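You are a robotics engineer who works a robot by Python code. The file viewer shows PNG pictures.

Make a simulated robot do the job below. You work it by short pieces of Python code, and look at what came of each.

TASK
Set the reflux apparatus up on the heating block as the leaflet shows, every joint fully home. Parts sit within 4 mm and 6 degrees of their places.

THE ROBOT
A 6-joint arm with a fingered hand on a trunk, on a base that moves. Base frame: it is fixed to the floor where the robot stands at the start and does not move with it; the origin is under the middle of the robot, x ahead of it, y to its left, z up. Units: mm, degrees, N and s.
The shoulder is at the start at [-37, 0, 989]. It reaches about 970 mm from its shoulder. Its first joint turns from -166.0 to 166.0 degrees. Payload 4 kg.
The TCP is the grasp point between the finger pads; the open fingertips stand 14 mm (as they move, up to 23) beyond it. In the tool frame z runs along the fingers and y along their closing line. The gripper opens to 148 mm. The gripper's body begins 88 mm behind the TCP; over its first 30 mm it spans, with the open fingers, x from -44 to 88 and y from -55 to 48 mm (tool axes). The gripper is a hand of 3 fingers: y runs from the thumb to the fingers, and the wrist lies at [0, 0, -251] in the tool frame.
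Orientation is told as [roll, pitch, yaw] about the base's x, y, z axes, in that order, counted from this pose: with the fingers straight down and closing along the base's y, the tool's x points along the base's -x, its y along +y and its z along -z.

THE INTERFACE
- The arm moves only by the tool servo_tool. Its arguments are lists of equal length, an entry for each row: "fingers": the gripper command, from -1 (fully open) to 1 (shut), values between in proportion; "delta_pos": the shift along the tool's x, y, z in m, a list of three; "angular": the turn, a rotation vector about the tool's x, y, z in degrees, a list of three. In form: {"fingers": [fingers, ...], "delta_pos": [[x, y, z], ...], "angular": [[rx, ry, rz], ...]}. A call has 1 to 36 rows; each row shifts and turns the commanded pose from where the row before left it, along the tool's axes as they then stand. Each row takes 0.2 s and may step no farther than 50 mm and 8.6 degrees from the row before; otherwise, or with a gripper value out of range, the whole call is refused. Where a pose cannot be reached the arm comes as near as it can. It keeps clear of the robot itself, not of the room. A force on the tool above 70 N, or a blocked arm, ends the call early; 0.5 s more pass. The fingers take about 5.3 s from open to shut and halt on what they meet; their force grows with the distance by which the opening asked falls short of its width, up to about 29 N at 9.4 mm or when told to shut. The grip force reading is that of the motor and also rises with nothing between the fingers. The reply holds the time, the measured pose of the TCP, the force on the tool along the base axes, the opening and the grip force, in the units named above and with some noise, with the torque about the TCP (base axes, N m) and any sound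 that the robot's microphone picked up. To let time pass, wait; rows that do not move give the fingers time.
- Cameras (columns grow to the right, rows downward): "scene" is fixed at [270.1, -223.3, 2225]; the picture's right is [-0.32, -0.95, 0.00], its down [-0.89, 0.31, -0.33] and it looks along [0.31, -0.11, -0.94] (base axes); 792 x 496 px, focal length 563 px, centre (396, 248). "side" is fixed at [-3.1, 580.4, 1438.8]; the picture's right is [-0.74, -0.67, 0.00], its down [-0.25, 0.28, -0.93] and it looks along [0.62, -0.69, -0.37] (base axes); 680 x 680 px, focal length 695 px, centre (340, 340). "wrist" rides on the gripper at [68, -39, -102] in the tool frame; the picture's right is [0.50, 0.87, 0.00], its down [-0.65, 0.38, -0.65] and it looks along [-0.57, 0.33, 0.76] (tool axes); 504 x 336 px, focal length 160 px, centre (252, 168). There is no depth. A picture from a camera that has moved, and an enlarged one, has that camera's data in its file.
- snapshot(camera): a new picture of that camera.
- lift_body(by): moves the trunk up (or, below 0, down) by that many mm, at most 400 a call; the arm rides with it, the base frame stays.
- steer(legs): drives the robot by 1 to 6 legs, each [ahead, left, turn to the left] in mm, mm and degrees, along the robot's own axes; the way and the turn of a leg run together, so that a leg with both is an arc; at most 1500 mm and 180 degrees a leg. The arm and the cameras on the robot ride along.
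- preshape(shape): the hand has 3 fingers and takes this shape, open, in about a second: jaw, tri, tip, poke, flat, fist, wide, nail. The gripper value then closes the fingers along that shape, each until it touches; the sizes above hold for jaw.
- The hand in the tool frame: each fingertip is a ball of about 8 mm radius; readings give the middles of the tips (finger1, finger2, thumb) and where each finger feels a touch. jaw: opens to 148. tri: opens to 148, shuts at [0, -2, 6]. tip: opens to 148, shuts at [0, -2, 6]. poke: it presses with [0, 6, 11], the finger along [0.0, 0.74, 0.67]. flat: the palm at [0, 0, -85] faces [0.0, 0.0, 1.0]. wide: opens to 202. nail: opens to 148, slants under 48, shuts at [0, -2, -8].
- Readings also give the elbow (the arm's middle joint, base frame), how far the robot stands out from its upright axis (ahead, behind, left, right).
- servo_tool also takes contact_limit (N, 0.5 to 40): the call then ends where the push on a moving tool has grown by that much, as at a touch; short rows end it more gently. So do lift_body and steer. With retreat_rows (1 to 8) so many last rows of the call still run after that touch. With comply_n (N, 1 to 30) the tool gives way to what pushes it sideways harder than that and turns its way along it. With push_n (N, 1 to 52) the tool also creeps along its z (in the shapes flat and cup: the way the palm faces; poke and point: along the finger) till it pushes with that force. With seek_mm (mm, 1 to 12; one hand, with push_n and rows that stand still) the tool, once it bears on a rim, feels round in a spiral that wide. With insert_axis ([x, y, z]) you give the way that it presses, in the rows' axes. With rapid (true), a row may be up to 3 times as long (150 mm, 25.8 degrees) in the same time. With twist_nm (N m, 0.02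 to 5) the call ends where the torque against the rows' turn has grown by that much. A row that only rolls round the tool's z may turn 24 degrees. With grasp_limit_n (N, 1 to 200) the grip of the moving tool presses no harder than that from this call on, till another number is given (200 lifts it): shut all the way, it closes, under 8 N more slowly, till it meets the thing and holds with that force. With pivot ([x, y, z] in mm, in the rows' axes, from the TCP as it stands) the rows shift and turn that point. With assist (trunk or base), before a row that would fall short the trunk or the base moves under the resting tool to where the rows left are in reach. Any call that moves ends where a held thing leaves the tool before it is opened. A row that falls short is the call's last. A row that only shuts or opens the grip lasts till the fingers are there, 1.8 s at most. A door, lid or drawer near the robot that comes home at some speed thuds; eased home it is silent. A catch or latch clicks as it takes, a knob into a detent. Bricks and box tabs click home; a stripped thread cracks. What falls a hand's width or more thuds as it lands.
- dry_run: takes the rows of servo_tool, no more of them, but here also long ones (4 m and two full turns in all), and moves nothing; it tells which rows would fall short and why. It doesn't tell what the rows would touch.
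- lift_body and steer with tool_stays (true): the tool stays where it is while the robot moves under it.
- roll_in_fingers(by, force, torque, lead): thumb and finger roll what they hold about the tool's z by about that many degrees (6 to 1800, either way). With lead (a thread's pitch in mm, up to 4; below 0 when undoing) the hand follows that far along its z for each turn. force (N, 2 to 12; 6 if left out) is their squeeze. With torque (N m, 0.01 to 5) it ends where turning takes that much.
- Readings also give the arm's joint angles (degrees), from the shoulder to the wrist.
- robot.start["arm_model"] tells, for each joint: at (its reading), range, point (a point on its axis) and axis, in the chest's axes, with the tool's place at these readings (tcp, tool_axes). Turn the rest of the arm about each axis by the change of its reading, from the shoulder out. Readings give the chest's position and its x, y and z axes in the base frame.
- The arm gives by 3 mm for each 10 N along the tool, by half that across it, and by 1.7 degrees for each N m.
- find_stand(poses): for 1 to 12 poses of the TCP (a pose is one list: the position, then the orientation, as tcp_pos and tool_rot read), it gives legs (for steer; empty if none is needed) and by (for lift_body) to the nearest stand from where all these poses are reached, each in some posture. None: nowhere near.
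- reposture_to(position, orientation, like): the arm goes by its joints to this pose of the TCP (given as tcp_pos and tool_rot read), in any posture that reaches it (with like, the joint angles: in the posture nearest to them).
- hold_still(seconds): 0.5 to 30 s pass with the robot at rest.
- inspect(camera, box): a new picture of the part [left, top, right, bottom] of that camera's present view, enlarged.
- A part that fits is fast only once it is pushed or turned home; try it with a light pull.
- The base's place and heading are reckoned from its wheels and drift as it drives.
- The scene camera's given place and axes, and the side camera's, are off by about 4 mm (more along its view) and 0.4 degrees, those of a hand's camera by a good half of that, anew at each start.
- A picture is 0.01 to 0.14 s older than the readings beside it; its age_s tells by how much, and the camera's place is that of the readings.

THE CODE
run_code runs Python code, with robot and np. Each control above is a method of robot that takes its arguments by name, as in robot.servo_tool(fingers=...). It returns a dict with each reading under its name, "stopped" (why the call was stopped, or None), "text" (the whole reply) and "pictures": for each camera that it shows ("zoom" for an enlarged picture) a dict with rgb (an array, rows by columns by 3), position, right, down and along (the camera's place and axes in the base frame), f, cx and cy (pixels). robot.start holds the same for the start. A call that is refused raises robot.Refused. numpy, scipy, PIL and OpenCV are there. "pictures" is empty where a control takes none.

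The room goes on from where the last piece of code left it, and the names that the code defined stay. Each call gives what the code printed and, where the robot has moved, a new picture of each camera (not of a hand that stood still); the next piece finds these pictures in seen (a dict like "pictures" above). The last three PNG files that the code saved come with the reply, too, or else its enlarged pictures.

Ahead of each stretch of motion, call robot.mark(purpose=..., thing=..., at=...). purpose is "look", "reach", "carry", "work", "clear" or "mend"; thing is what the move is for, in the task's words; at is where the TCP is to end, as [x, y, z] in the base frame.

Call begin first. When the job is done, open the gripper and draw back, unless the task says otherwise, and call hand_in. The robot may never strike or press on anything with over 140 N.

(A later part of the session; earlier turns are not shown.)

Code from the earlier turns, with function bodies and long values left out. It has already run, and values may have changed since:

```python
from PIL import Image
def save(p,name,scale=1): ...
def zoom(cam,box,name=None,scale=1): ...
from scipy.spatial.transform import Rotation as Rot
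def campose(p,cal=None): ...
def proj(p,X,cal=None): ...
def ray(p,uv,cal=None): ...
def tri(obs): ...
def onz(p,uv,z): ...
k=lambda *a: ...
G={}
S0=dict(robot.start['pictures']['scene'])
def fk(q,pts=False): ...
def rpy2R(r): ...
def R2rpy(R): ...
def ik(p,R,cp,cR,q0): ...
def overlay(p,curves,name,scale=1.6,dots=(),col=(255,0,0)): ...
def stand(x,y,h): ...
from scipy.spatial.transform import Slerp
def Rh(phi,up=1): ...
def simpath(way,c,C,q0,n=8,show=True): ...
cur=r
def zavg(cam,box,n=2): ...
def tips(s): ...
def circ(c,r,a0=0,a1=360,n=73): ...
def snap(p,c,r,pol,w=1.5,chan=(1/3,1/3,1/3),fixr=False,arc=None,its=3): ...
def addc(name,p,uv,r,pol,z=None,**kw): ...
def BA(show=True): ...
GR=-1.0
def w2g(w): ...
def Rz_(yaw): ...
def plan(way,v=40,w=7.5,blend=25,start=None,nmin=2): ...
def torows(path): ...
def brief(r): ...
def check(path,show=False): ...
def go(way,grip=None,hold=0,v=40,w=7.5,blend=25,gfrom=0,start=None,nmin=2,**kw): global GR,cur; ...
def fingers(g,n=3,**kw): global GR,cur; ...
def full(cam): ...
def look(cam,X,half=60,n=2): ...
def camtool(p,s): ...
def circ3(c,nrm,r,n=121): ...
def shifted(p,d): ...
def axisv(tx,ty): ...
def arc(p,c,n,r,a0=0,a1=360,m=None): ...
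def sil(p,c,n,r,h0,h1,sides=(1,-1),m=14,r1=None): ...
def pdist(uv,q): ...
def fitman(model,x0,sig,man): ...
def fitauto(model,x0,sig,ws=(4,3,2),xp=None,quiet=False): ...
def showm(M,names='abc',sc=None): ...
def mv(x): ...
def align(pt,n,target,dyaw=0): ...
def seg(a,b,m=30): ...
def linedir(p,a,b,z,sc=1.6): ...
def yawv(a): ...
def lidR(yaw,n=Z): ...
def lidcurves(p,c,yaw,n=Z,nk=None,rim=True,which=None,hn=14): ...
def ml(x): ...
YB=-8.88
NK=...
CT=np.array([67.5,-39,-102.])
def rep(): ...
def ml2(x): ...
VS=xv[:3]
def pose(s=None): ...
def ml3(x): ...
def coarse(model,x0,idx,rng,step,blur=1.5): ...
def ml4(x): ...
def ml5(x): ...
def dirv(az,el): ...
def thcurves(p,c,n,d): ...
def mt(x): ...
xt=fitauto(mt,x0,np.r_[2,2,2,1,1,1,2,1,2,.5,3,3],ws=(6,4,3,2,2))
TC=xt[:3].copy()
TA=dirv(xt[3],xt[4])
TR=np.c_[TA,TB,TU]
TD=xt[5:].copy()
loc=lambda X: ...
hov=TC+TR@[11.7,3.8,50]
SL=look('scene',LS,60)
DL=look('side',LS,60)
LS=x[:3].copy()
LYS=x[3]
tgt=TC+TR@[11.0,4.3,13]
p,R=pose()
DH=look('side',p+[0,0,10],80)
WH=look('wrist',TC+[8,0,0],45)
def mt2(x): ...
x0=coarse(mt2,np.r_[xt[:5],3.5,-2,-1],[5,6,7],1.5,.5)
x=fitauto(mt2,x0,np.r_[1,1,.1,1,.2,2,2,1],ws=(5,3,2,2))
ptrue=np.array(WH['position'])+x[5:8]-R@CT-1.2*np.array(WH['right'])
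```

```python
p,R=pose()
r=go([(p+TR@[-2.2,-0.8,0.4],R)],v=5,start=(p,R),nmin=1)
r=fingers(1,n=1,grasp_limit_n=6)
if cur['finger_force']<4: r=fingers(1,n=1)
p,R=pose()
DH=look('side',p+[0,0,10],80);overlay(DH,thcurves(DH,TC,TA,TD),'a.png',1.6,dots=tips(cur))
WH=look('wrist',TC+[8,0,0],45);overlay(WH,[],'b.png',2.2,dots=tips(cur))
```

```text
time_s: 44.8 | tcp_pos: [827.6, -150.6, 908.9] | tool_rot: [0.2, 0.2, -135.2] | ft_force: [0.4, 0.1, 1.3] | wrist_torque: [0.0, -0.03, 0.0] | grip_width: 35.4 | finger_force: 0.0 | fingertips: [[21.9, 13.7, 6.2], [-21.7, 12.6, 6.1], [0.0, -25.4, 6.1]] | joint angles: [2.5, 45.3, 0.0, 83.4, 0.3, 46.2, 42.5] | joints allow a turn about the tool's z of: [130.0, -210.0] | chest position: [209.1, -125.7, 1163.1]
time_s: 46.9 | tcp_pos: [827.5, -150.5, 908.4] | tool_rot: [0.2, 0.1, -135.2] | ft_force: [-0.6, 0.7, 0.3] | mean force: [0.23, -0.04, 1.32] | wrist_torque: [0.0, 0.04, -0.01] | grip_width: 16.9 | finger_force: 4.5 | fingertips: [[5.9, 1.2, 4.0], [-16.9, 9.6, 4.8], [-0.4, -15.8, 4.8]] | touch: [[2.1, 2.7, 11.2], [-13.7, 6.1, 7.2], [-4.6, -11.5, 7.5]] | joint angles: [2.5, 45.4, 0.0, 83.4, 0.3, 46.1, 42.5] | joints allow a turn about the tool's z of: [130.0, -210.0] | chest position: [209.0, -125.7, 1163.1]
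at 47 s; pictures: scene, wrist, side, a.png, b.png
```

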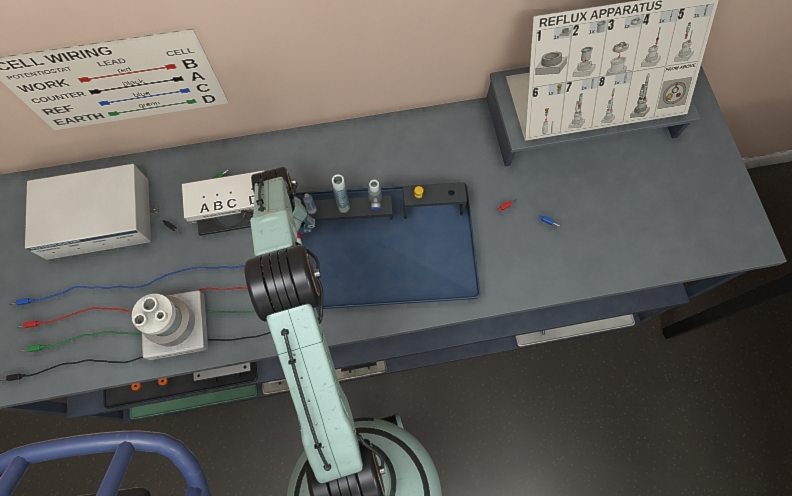

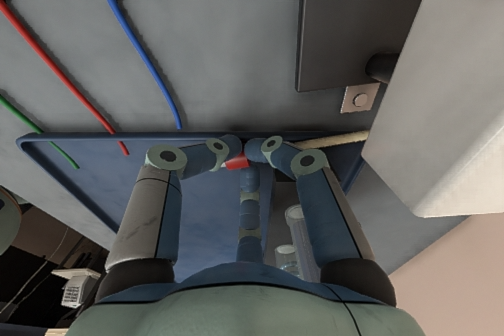

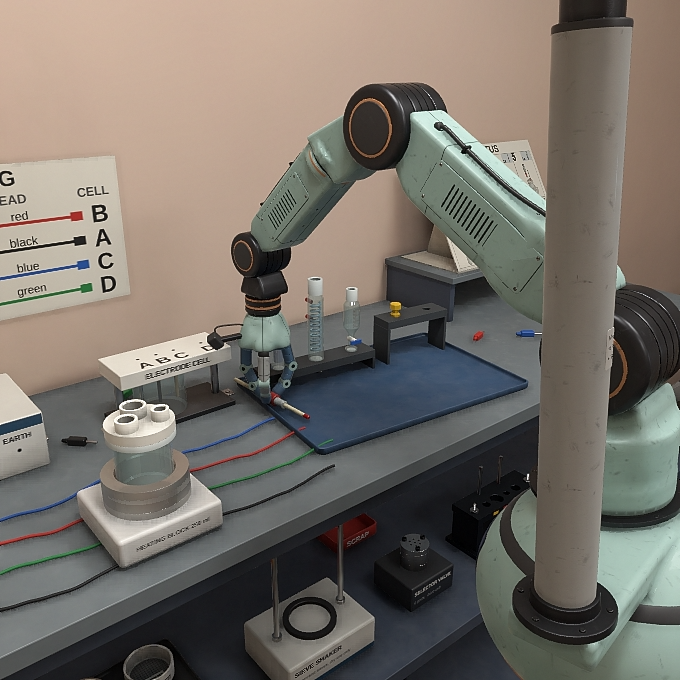

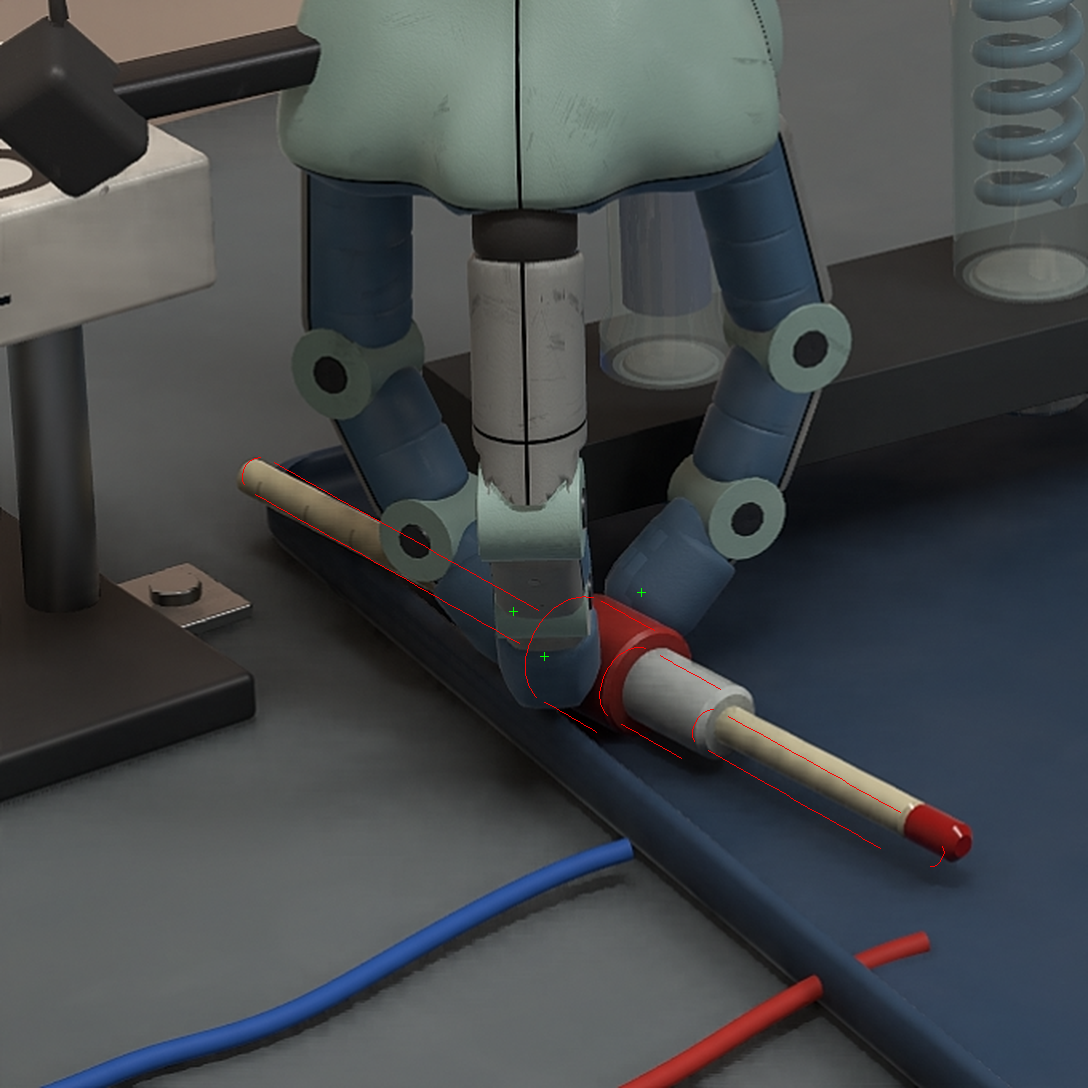

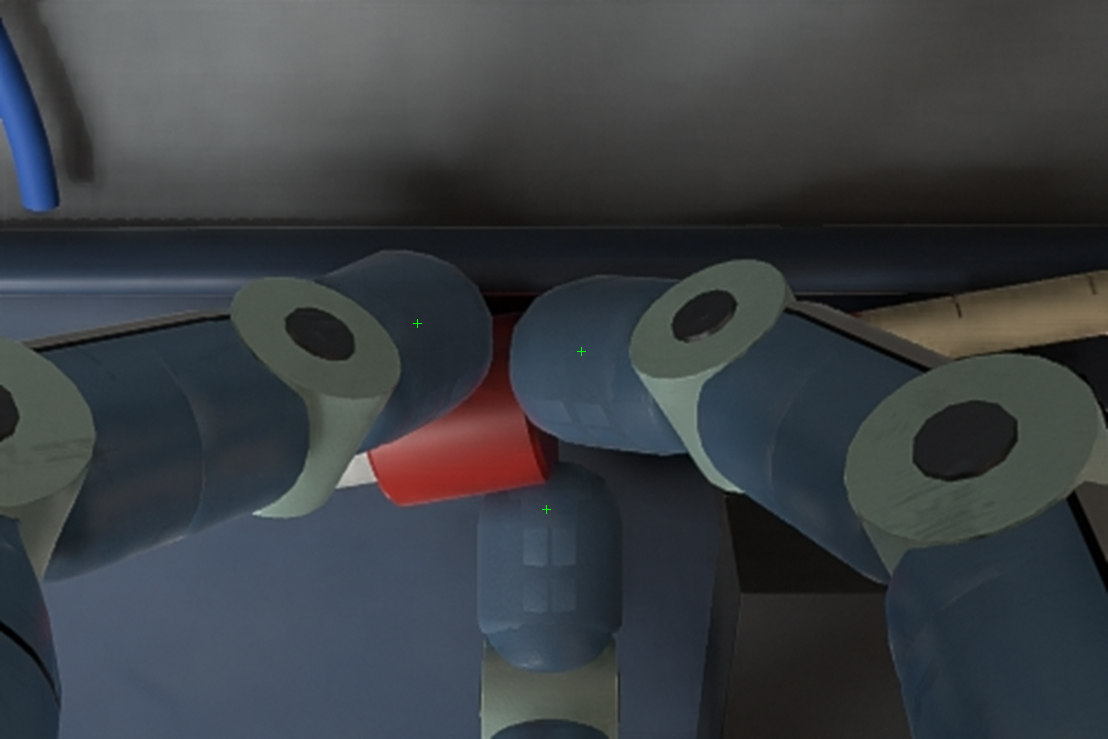

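```python
print('tray front',[loc(onz(S0,q,890)) for q in [(295,307),(340,304.5)]],'wires',[loc(onz(S0,q,888)) for q in [(300,277),(306,299)]])
p,R=pose();Ah=yawv(-4);Bh=yawv(86)
end=p-93*Ah-15*Bh
robot.mark(purpose='carry',thing='thermometer',at=end.round().tolist())
r=go([(p-70*Ah-4*Bh,R),(end,R)],v=5,blend=20,start=(p,R),contact_limit=6);rep()
p,R=pose()
DH=look('side',p+[0,0,10],100);overlay(DH,[],'a.png',1.6,dots=tips(cur))
```

```text
tray front [array([-179.3,   35.9,   -1.9]), array([-198.9,  -70.8,   -1.6])] wires [array([-107.3,   10.6,   -5. ]), array([-165.5,    6.6,   -4.1])]
time_s: 51.8 | tcp_pos: [734.2, -159.0, 908.8] | tool_rot: [0.2, 0.2, -135.2] | ft_force: [0.7, 0.5, 0.5] | wrist_torque: [0.0, -0.02, -0.01] | grip_width: 15.6 | finger_force: 6.3 | fingertips: [[6.3, 1.9, 5.2], [-16.9, 9.6, 4.8], [-0.4, -15.4, 4.7]] | touch: [[1.2, 3.2, 11.5], [-13.3, 7.2, 8.1], [-4.4, -10.7, 6.6]] | joint angles: [4.0, 34.9, 0.0, 105.8, 0.6, 34.1, 40.8] | joints allow a turn about the tool's z of: [130.0, -210.0] | chest position: [209.1, -125.7, 1163.1]
tcp [ 734.2 -159.   908.8] via cam [ 735.79 -161.04  909.  ] fk [ 734.43 -160.18  909.35]
at 52 s; pictures: scene, wrist, side, a.png
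```

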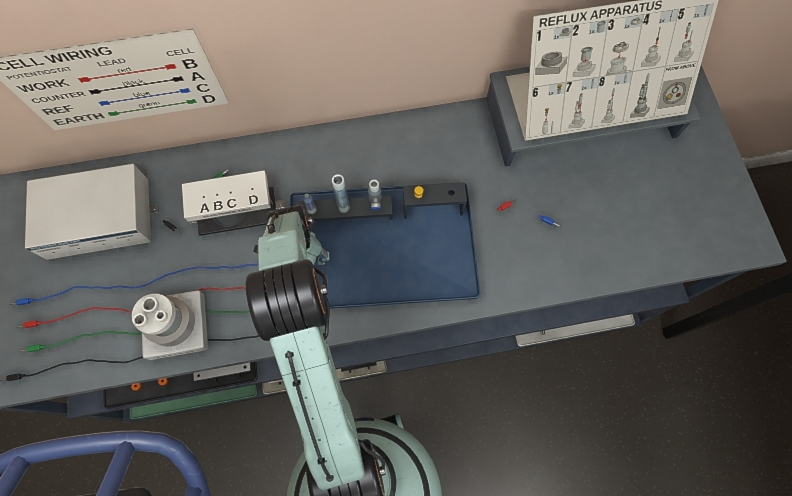

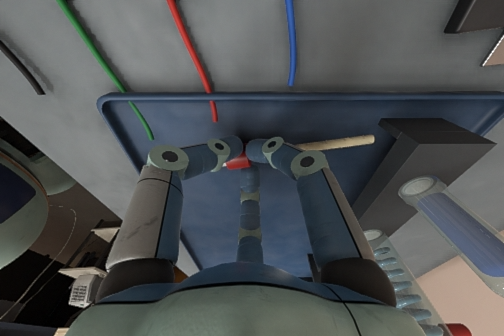

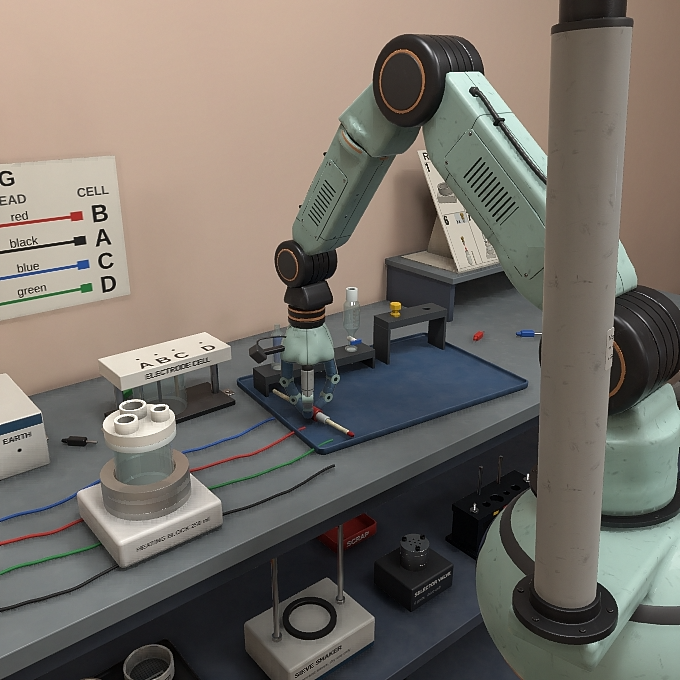

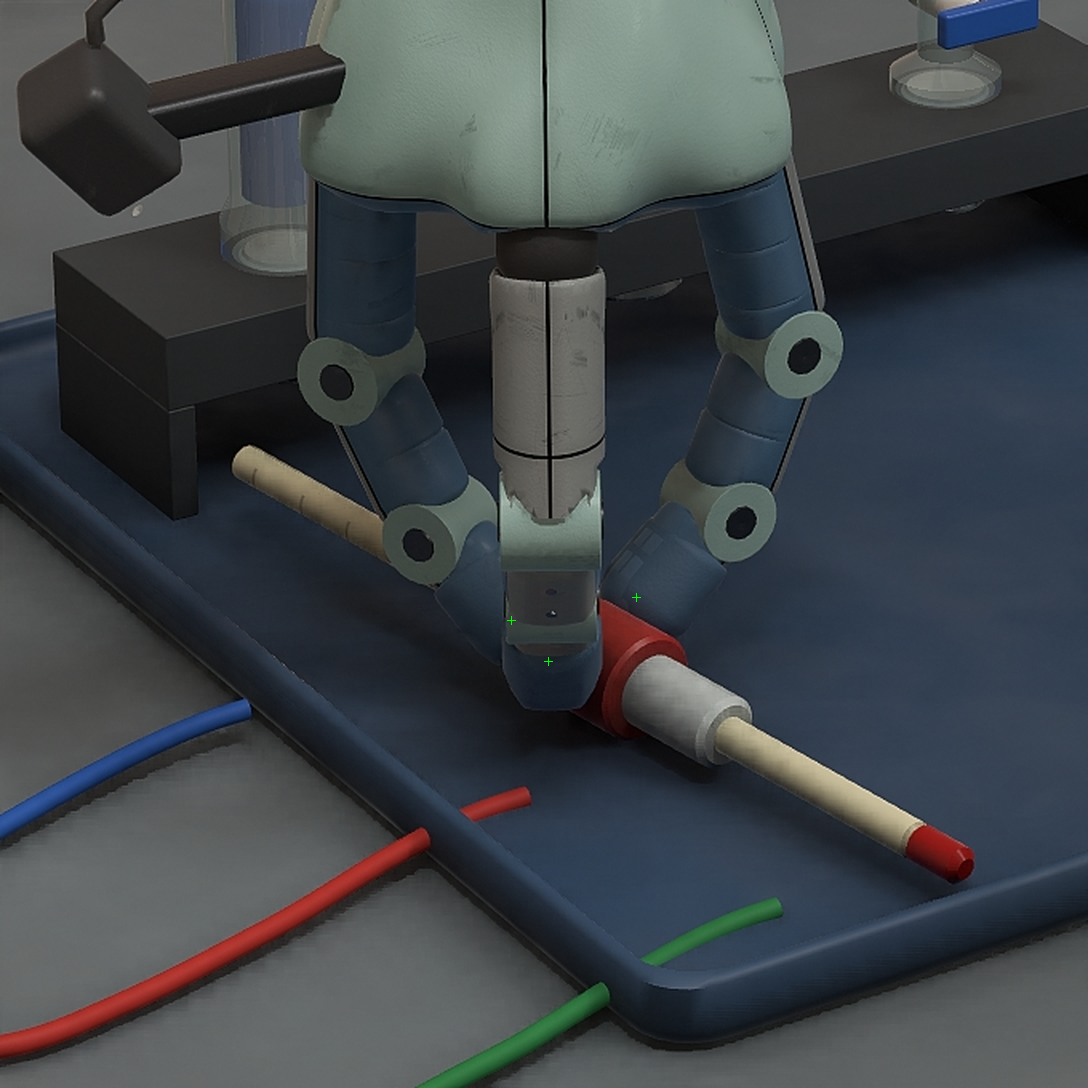

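```python
def fit_th(c,az,el,sh,views,rng=3):
    def m(x):
        return [((shifted(p_,x[5:8]) if p_['cam']=='wrist' else p_),) for p_ in views]
    def mm(x): return [(q[0],thcurves(q[0],x[:3],dirv(x[3],x[4]),TD)) for q in m(x)]
    x0=coarse(mm,np.r_[c,az,el,sh],[0,1,3],[rng,rng,2],1)
    x=fitauto(mm,x0,np.r_[3,3,.3,2,1,2,2,1],ws=(6,4,3,2));return x,mm
TD=np.array([10.5,9.34,7.05,22.5,3.53,108.8,95.])
p,R=pose();WH=zavg('wrist',[110,60,400,253])
x,mm=fit_th([724,-165,894.7],-3.5,0,[2,-1,-1],[DH,WH])
c=x[:3];A=yawv(x[3]);Bv=yawv(x[3]+90)
tgt=c+41*A-4.5*Bv;tgt[2]=917
robot.mark(purpose='reach',thing='thermometer',at=[round(tgt[0]),round(tgt[1]),901])
fingers(w2g(34),n=1)
r=go([(p+[4,0,16],R),(tgt+[-1.5,1,6],Rz_(x[3]-178)),(tgt+[-1.5,1,0],Rz_(x[3]-180))],v=15,blend=8,start=(p,R),hold=1);rep()
DH=look('side',c,120);WH=zavg('wrist',[130,10,400,240])
x,mm=fit_th(c,x[3],0,[2,-1,-1],[DH,WH]);showm(mm(x))
```

```text
auto [ 723.66 -166.61  894.74   -4.07    2.74    0.14    1.02    1.19] sd [0.38 0.38 0.28 0.05 0.04 0.39 0.38 0.29]
time_s: 52.8 | tcp_pos: [734.2, -158.9, 908.7] | tool_rot: [0.2, 0.2, -135.2] | ft_force: [1.1, 0.5, -0.5] | mean force: [0.22, 0.3, 0.2] | wrist_torque: [0.06, 0.06, 0.06] | grip_width: 34.2 | finger_force: 0.0 | fingertips: [[20.3, 10.6, 6.3], [-22.7, 13.0, 5.3], [0.7, -24.6, 6.2]] | joint angles: [3.9, 34.9, 0.0, 105.7, 0.6, 34.2, 40.8] | joints allow a turn about the tool's z of: [130.0, -210.0] | chest position: [209.1, -125.7, 1163.1]
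time_s: 55.2 | tcp_pos: [762.7, -172.1, 915.8] | tool_rot: [0.1, 0.0, 176.0] | ft_force: [0.1, 0.0, -0.5] | wrist_torque: [0.0, -0.03, -0.02] | grip_width: 34.0 | finger_force: 0.0 | fingertips: [[21.0, 12.2, 6.4], [-22.0, 13.0, 5.9], [0.7, -24.6, 6.2]] | joint angles: [5.1, 37.3, 0.0, 99.0, 0.7, 38.9, 88.4] | joints allow a turn about the tool's z of: [80.0, -260.0] | chest position: [209.1, -125.7, 1163.1]
tcp [ 762.7 -172.1  915.8] via cam [ 763.73 -173.17  916.47] fk [ 762.19 -172.11  916.02]
auto [ 724.87 -166.6   894.63   -3.43    0.02    2.83   -2.12    0.81] sd [0.35 0.36 0.26 0.04 0.04 0.36 0.36 0.41]
at 55 s; pictures: scene, wrist, side, a.png, b.png
```

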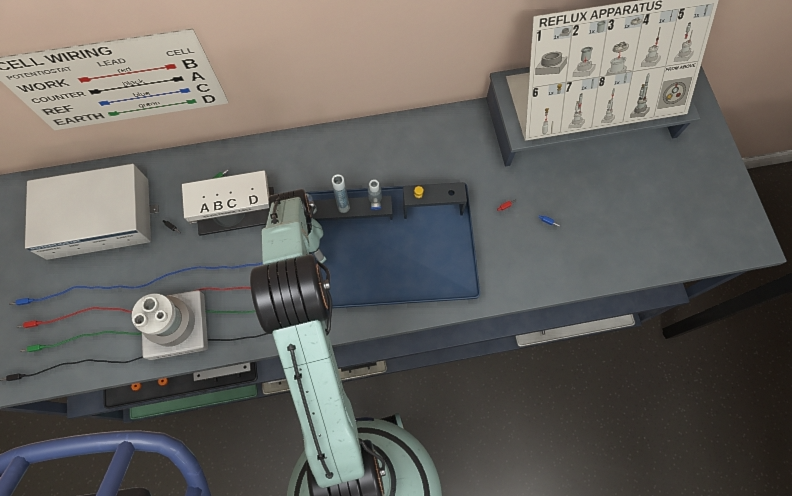

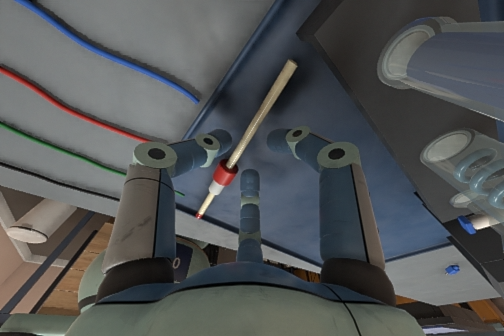

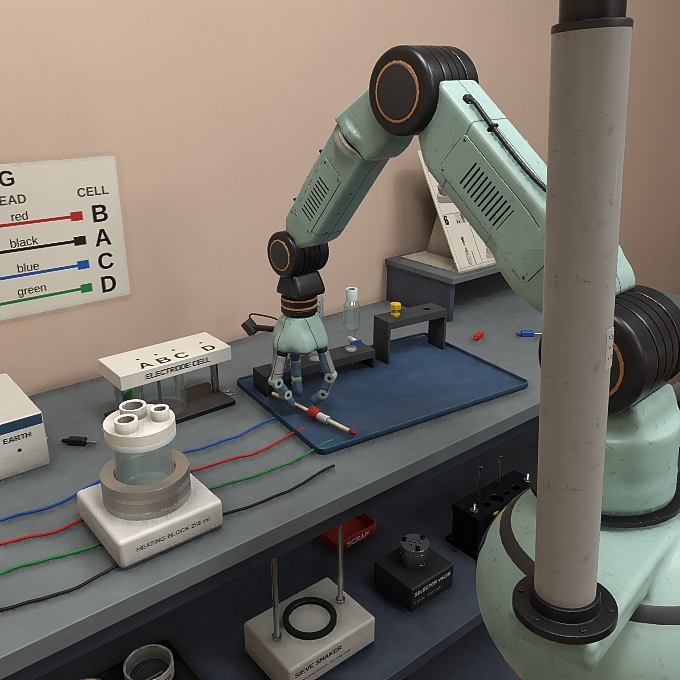

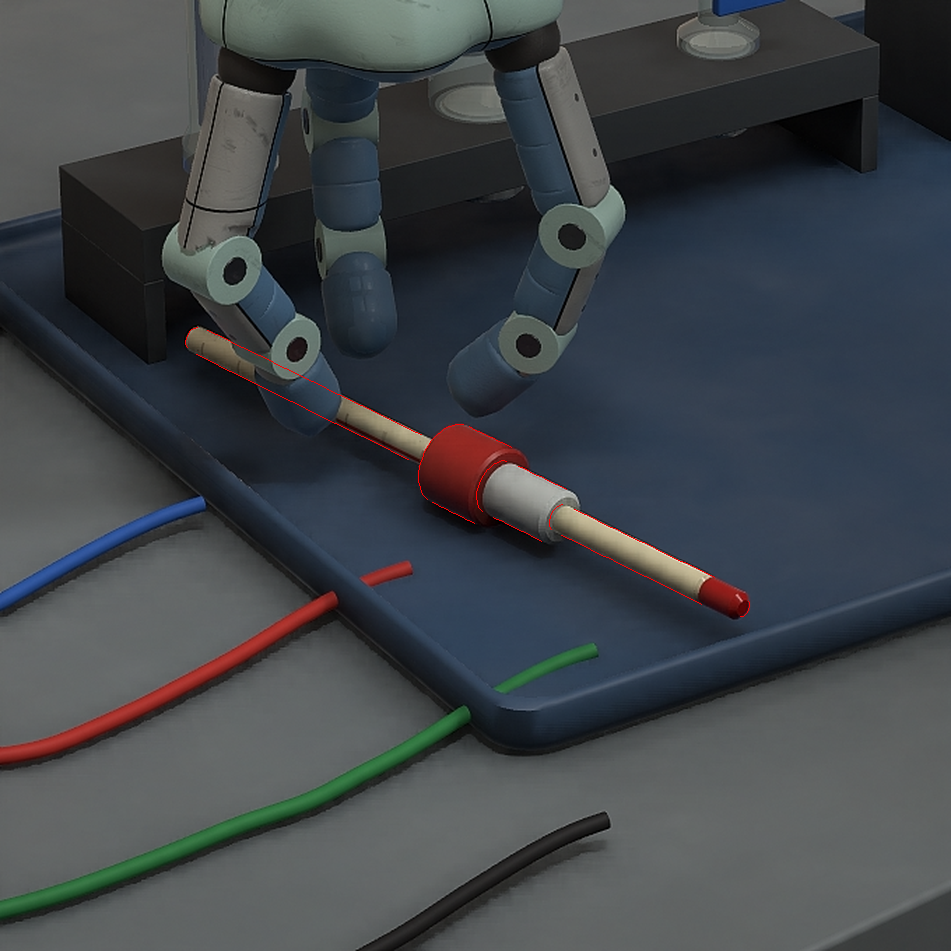

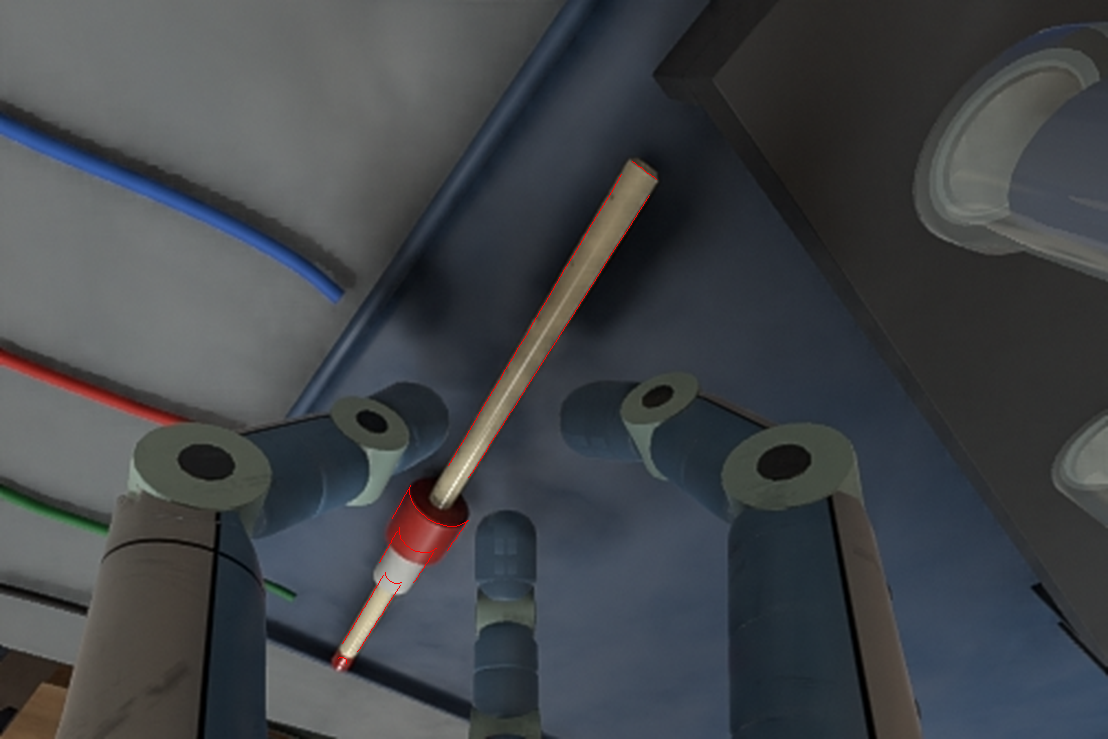

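```python
c=x[:3].copy();az=x[3];p,R=pose()
r=go([(p+[-0.3,0.5,-14.8],Rz_(az-180))],v=4,start=(p,R),contact_limit=2.5);rep()
p,R=pose()
DH=look('side',p,50);overlay(DH,thcurves(DH,c,yawv(az),TD),'a.png',1.4,dots=tips(cur))
WH=look('wrist',p-[0,0,6],45);overlay(WH,[],'b.png',2.2,dots=tips(cur))
```

```text
time_s: 56.7 | tcp_pos: [761.4, -172.4, 901.9] | tool_rot: [0.0, 0.0, 176.6] | ft_force: [-0.8, 0.1, -0.7] | wrist_torque: [-0.03, 0.01, -0.02] | grip_width: 34.0 | finger_force: 0.1 | fingertips: [[21.0, 12.2, 6.4], [-22.0, 13.0, 5.9], [0.7, -24.6, 6.2]] | joint angles: [5.1, 38.7, 0.0, 99.1, 0.7, 37.3, 87.8] | joints allow a turn about the tool's z of: [80.0, -260.0] | chest position: [209.2, -125.7, 1163.1]
tcp [ 761.4 -172.4  901.9] via cam [ 763.21 -173.23  902.  ] fk [ 762.27 -172.28  902.75]
at 57 s; pictures: scene, wrist, side, a.png, b.png
```

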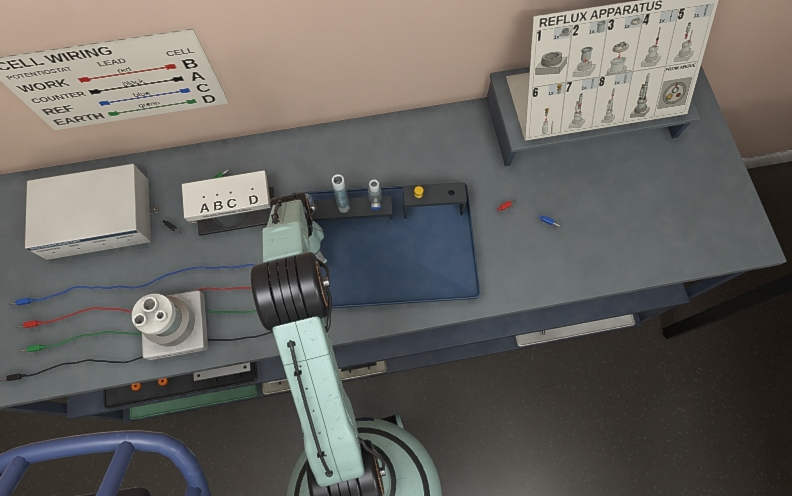

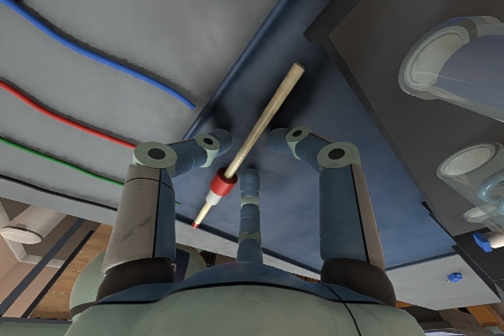

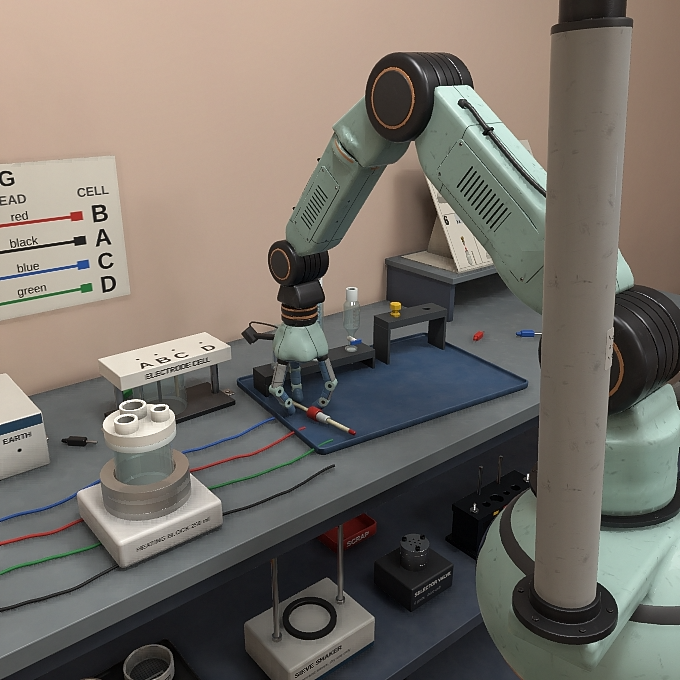

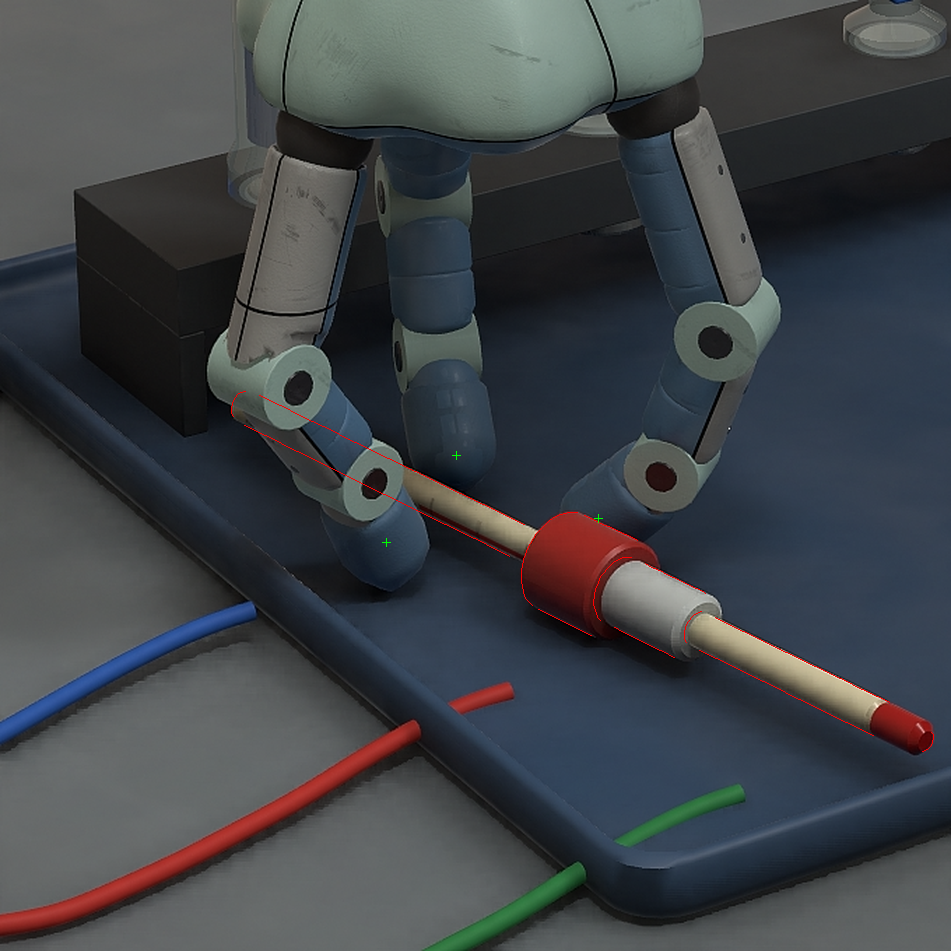

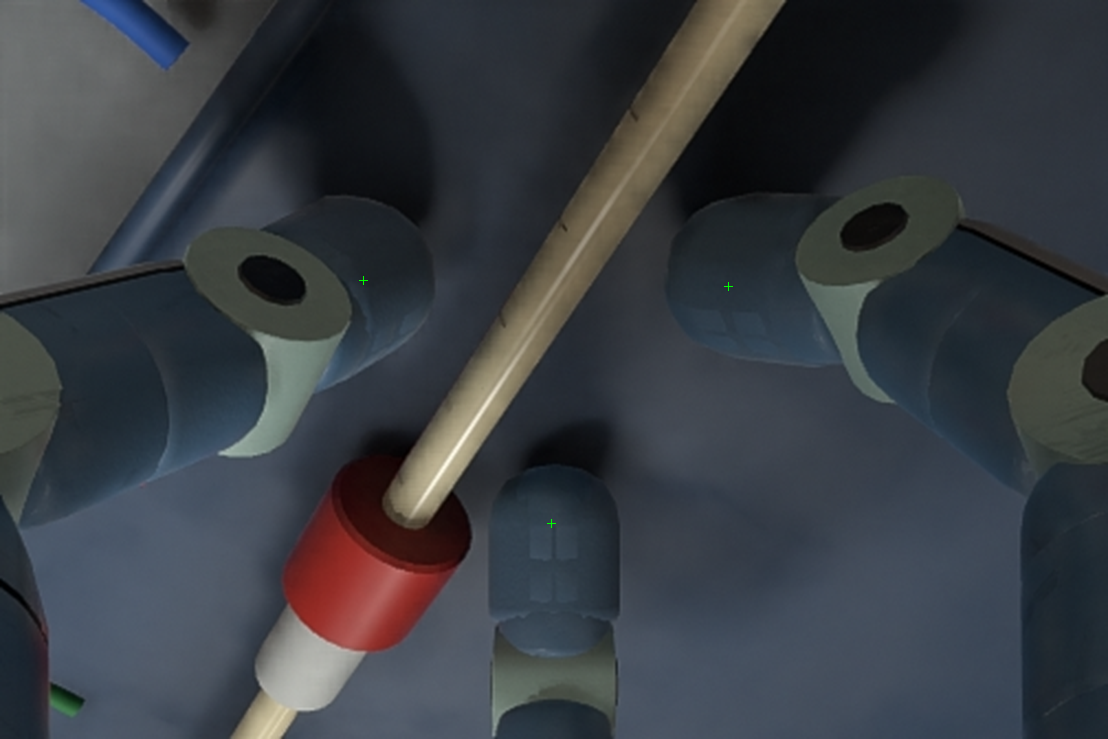

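```python
cur=robot.servo_tool(fingers=[GR,1],delta_pos=[[0,0,0.0009],[0,0,0]],angular=[[0,0,0]]*2,grasp_limit_n=10);GR=1;brief(cur)
p,R=pose()
DH=look('side',c,120);WH=zavg('wrist',[130,30,400,260])
x,mm=fit_th(c,az,0,[2,-1,-1],[DH,WH]);showm(mm(x)[:1])
WZ=look('wrist',p-[0,0,6],45);overlay(WZ,[],'b.png',2.2,dots=tips(cur))
```

```text
time_s: 58.8 | tcp_pos: [762.1, -171.5, 900.5] | tool_rot: [0.0, 0.0, 176.6] | ft_force: [0.2, -0.4, 0.0] | wrist_torque: [-0.03, -0.01, 0.02] | grip_width: 7.9 | finger_force: 10.2 | fingertips: [[6.3, 6.2, 3.9], [-7.5, 6.4, 3.2], [-0.4, -11.8, 6.2]] | touch: [[4.0, 1.5, 4.1], [-5.0, 2.5, 4.3], [0.0, -7.1, 4.4]] | joint angles: [5.1, 38.9, 0.0, 99.1, 0.7, 37.1, 87.8] | joints allow a turn about the tool's z of: [80.0, -260.0] | chest position: [209.1, -125.7, 1163.1]
auto [ 721.89 -169.19  894.76   -3.15    1.99   -0.71   -1.61   -1.33] sd [0.38 0.39 0.28 0.05 0.06 0.39 0.39 0.33]
at 59 s; pictures: scene, wrist, side, a.png, b.png
```

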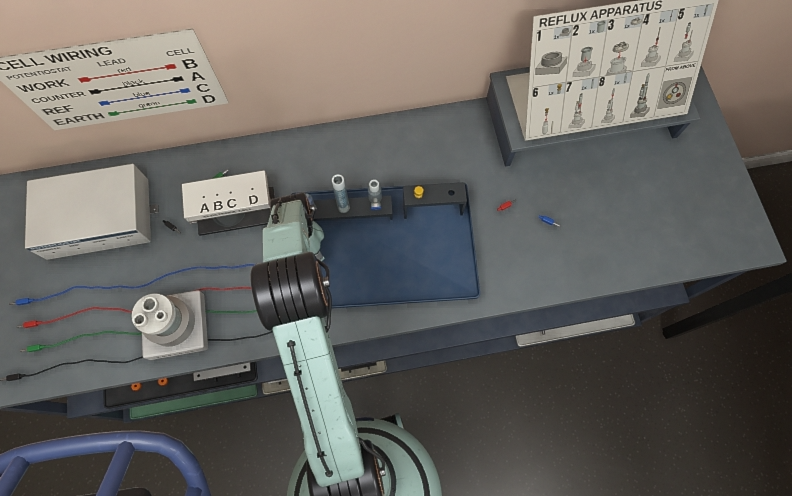

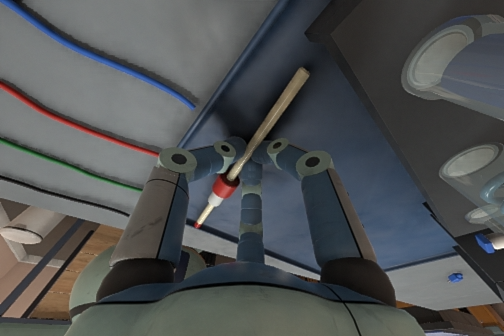

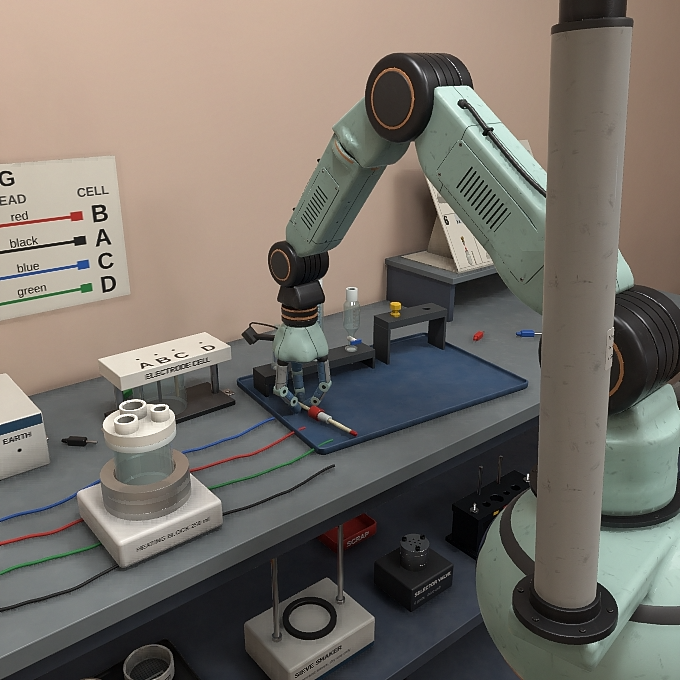

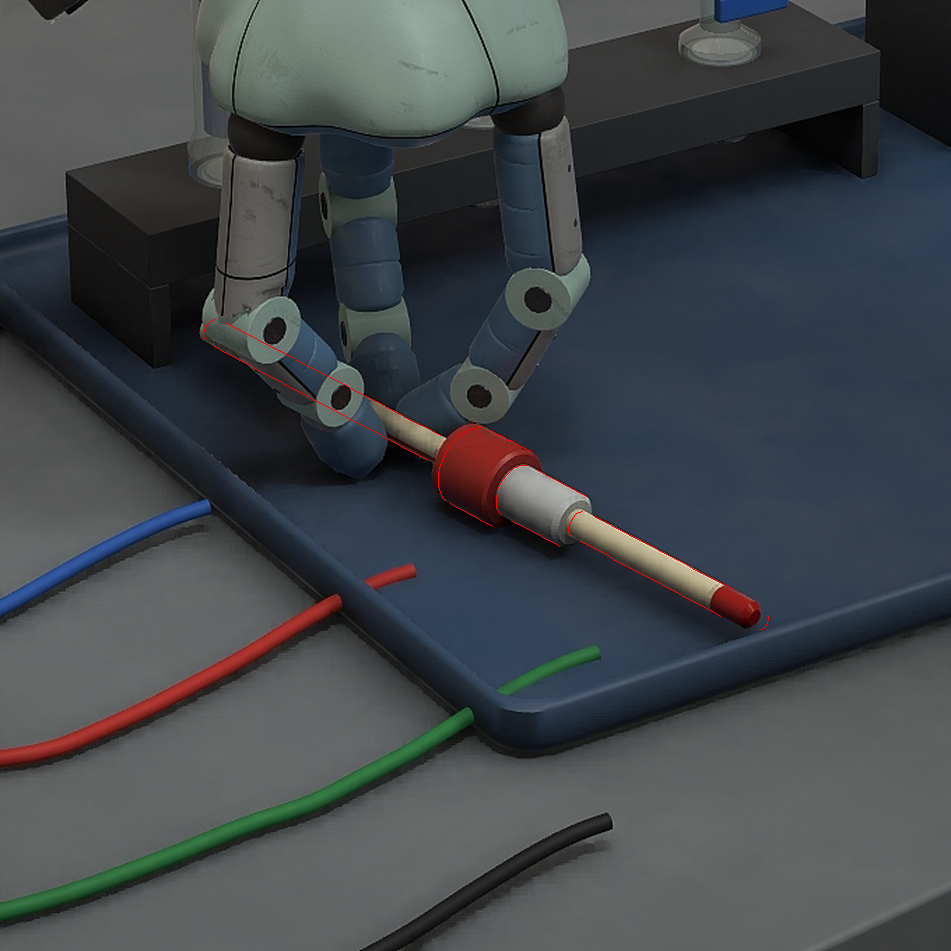

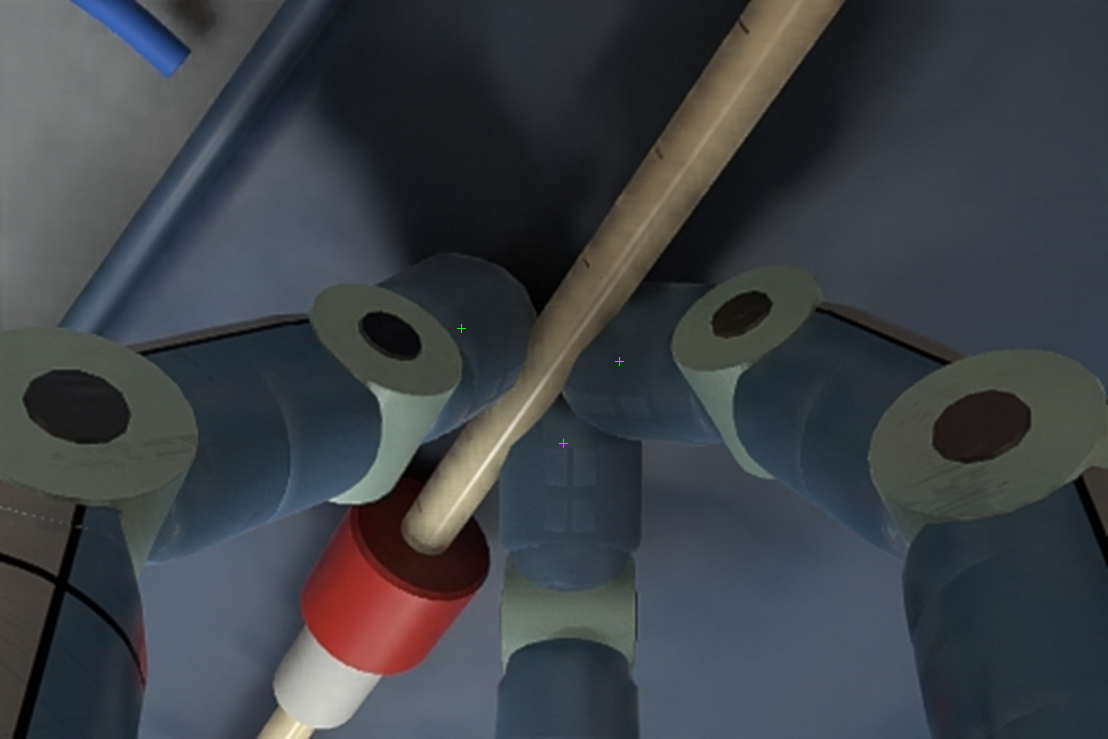

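```python
NS=LS+lidR(LYS)[:,:2]@NK['small'][0];NM=LS+lidR(LYS)[:,:2]@NK['mid'][0];NB=LS+lidR(LYS)[:,:2]@NK['big'][0];print(NS,NM,NB)
robot.mark(purpose='carry',thing='thermometer',at=[676,153,1097])
p,R=pose()
r=go([(p+[0,0,18],R)],v=8,start=(p,R))
WH2=zavg('wrist',[130,30,400,260])
Image.fromarray(np.hstack([WH['rgb'],WH2['rgb'],(WH['rgb']+WH2['rgb'])/2]).astype(np.uint8)).save('a.png')
p,R=pose();RH=Rh(72);sl=Slerp([0,1],Rot.from_matrix([R,RH]))
way=[(p+[-3,5,50],R),([735,-90,1080],sl(.3).as_matrix()),([682,105,1205],sl(.93).as_matrix()),(NS+[0,0,150]-RH@[0,-2.5,4.3],RH)]
path=plan(way,v=30,w=6,blend=40);o=check(path,True)
print([ (q+Rq@[-136,-2.5,9]).round() for q,Rq in path][::2])
dp,an=torows(path);print(robot.dry_run(fingers=[1]*len(dp),delta_pos=dp,angular=an)['text'])
```

```text
[ 676.04  157.36 1045.43] [ 682.09  201.06 1045.43] [ 707.8   175.1  1045.43]
time_s: 60.1 | tcp_pos: [762.1, -172.3, 920.8] | tool_rot: [0.0, 0.0, 176.6] | ft_force: [-0.6, 0.1, 0.4] | wrist_torque: [0.02, -0.02, 0.01] | grip_width: 8.0 | finger_force: 10.1 | fingertips: [[6.3, 6.2, 3.9], [-7.5, 6.4, 3.2], [-0.4, -11.8, 6.2]] | touch: [[4.4, 2.1, 3.1], [-3.7, 1.6, 4.1], [0.3, -7.1, 4.1]] | joint angles: [5.1, 36.8, 0.0, 99.2, 0.7, 39.1, 87.8] | joints allow a turn about the tool's z of: [80.0, -260.0] | chest position: [209.1, -125.7, 1163.1]
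[[  5.  37.   0.  99.   1.  39.  88.   0.]
 [  5.  36.   0.  99.   1.  40.  88.   0.]
 [  5.  34.   0.  99.   1.  42.  88.   0.]
 [  5.  30.   0. 101.   2.  43.  87.   0.]
 [  5.  26.   0. 105.   7.  40.  79.   0.]
 [  5.  22.   0. 109.  14.  37.  71.   0.]
 [  6.  18.   0. 112.  21.  35.  61.   0.]
 [  6.  15.   0. 115.  30.  34.  51.   0.]
 [  6.  12.   0. 118.  39.  34.  40.   0.]
 [  7.   9.   0. 120.  48.  34.  29.   0.]
 [  7.   8.   0. 123.  58.  35.  17.   0.]
 [  7.   6.   0. 125.  67.  37.   6.   0.]
 [  7.   6.   0. 128.  75.  39.  -4.   0.]
 [  7.   5.   0. 129.  82.  42. -13.   0.]
 [  7.   5.   0. 131.  88.  46. -22.   0.]
 [  6.   5.   0. 132.  93.  50. -29.   0.]
 [  6.   6.   0. 133.  97.  55. -35.   0.]
 [  5.   7.   0. 134. 100.  59. -41.   0.]
 [  4.   8.   0. 134. 102.  64. -46.   0.]
 [  2.   9.   0. 134. 104.  69. -51.   0.]
 [  1.  11.   0. 134. 106.  73. -56.   0.]
 [ -2.  14.   0. 133. 109.  76. -61.   0.]
 [ -5.  17.   0. 132. 111.  78. -65.   0.]
 [ -6.  18.   0. 132. 112.  79. -67.   0.]]
[array([ 626., -162.,  911.]), array([ 625., -159.,  940.]), array([ 619., -148.,  974.]), array([ 615., -132.,  993.]), array([ 616., -112., 1010.]), array([ 619.,  -87., 1018.]), array([ 626.,  -56., 1021.]), array([ 635.,  -22., 1028.]), array([ 645.,   15., 1037.]), array([ 657.,   55., 1049.]), array([ 668.,   99., 1065.]), array([ 676.,  150., 1061.])]
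every row is in reach
fingertips at the last pose, as now bent (base frame): [[685.0, 155.0, 1201.0], [685.0, 155.0, 1188.0], [668.0, 162.0, 1195.0]]
at 60 s; pictures: scene, wrist, side, a.png
```

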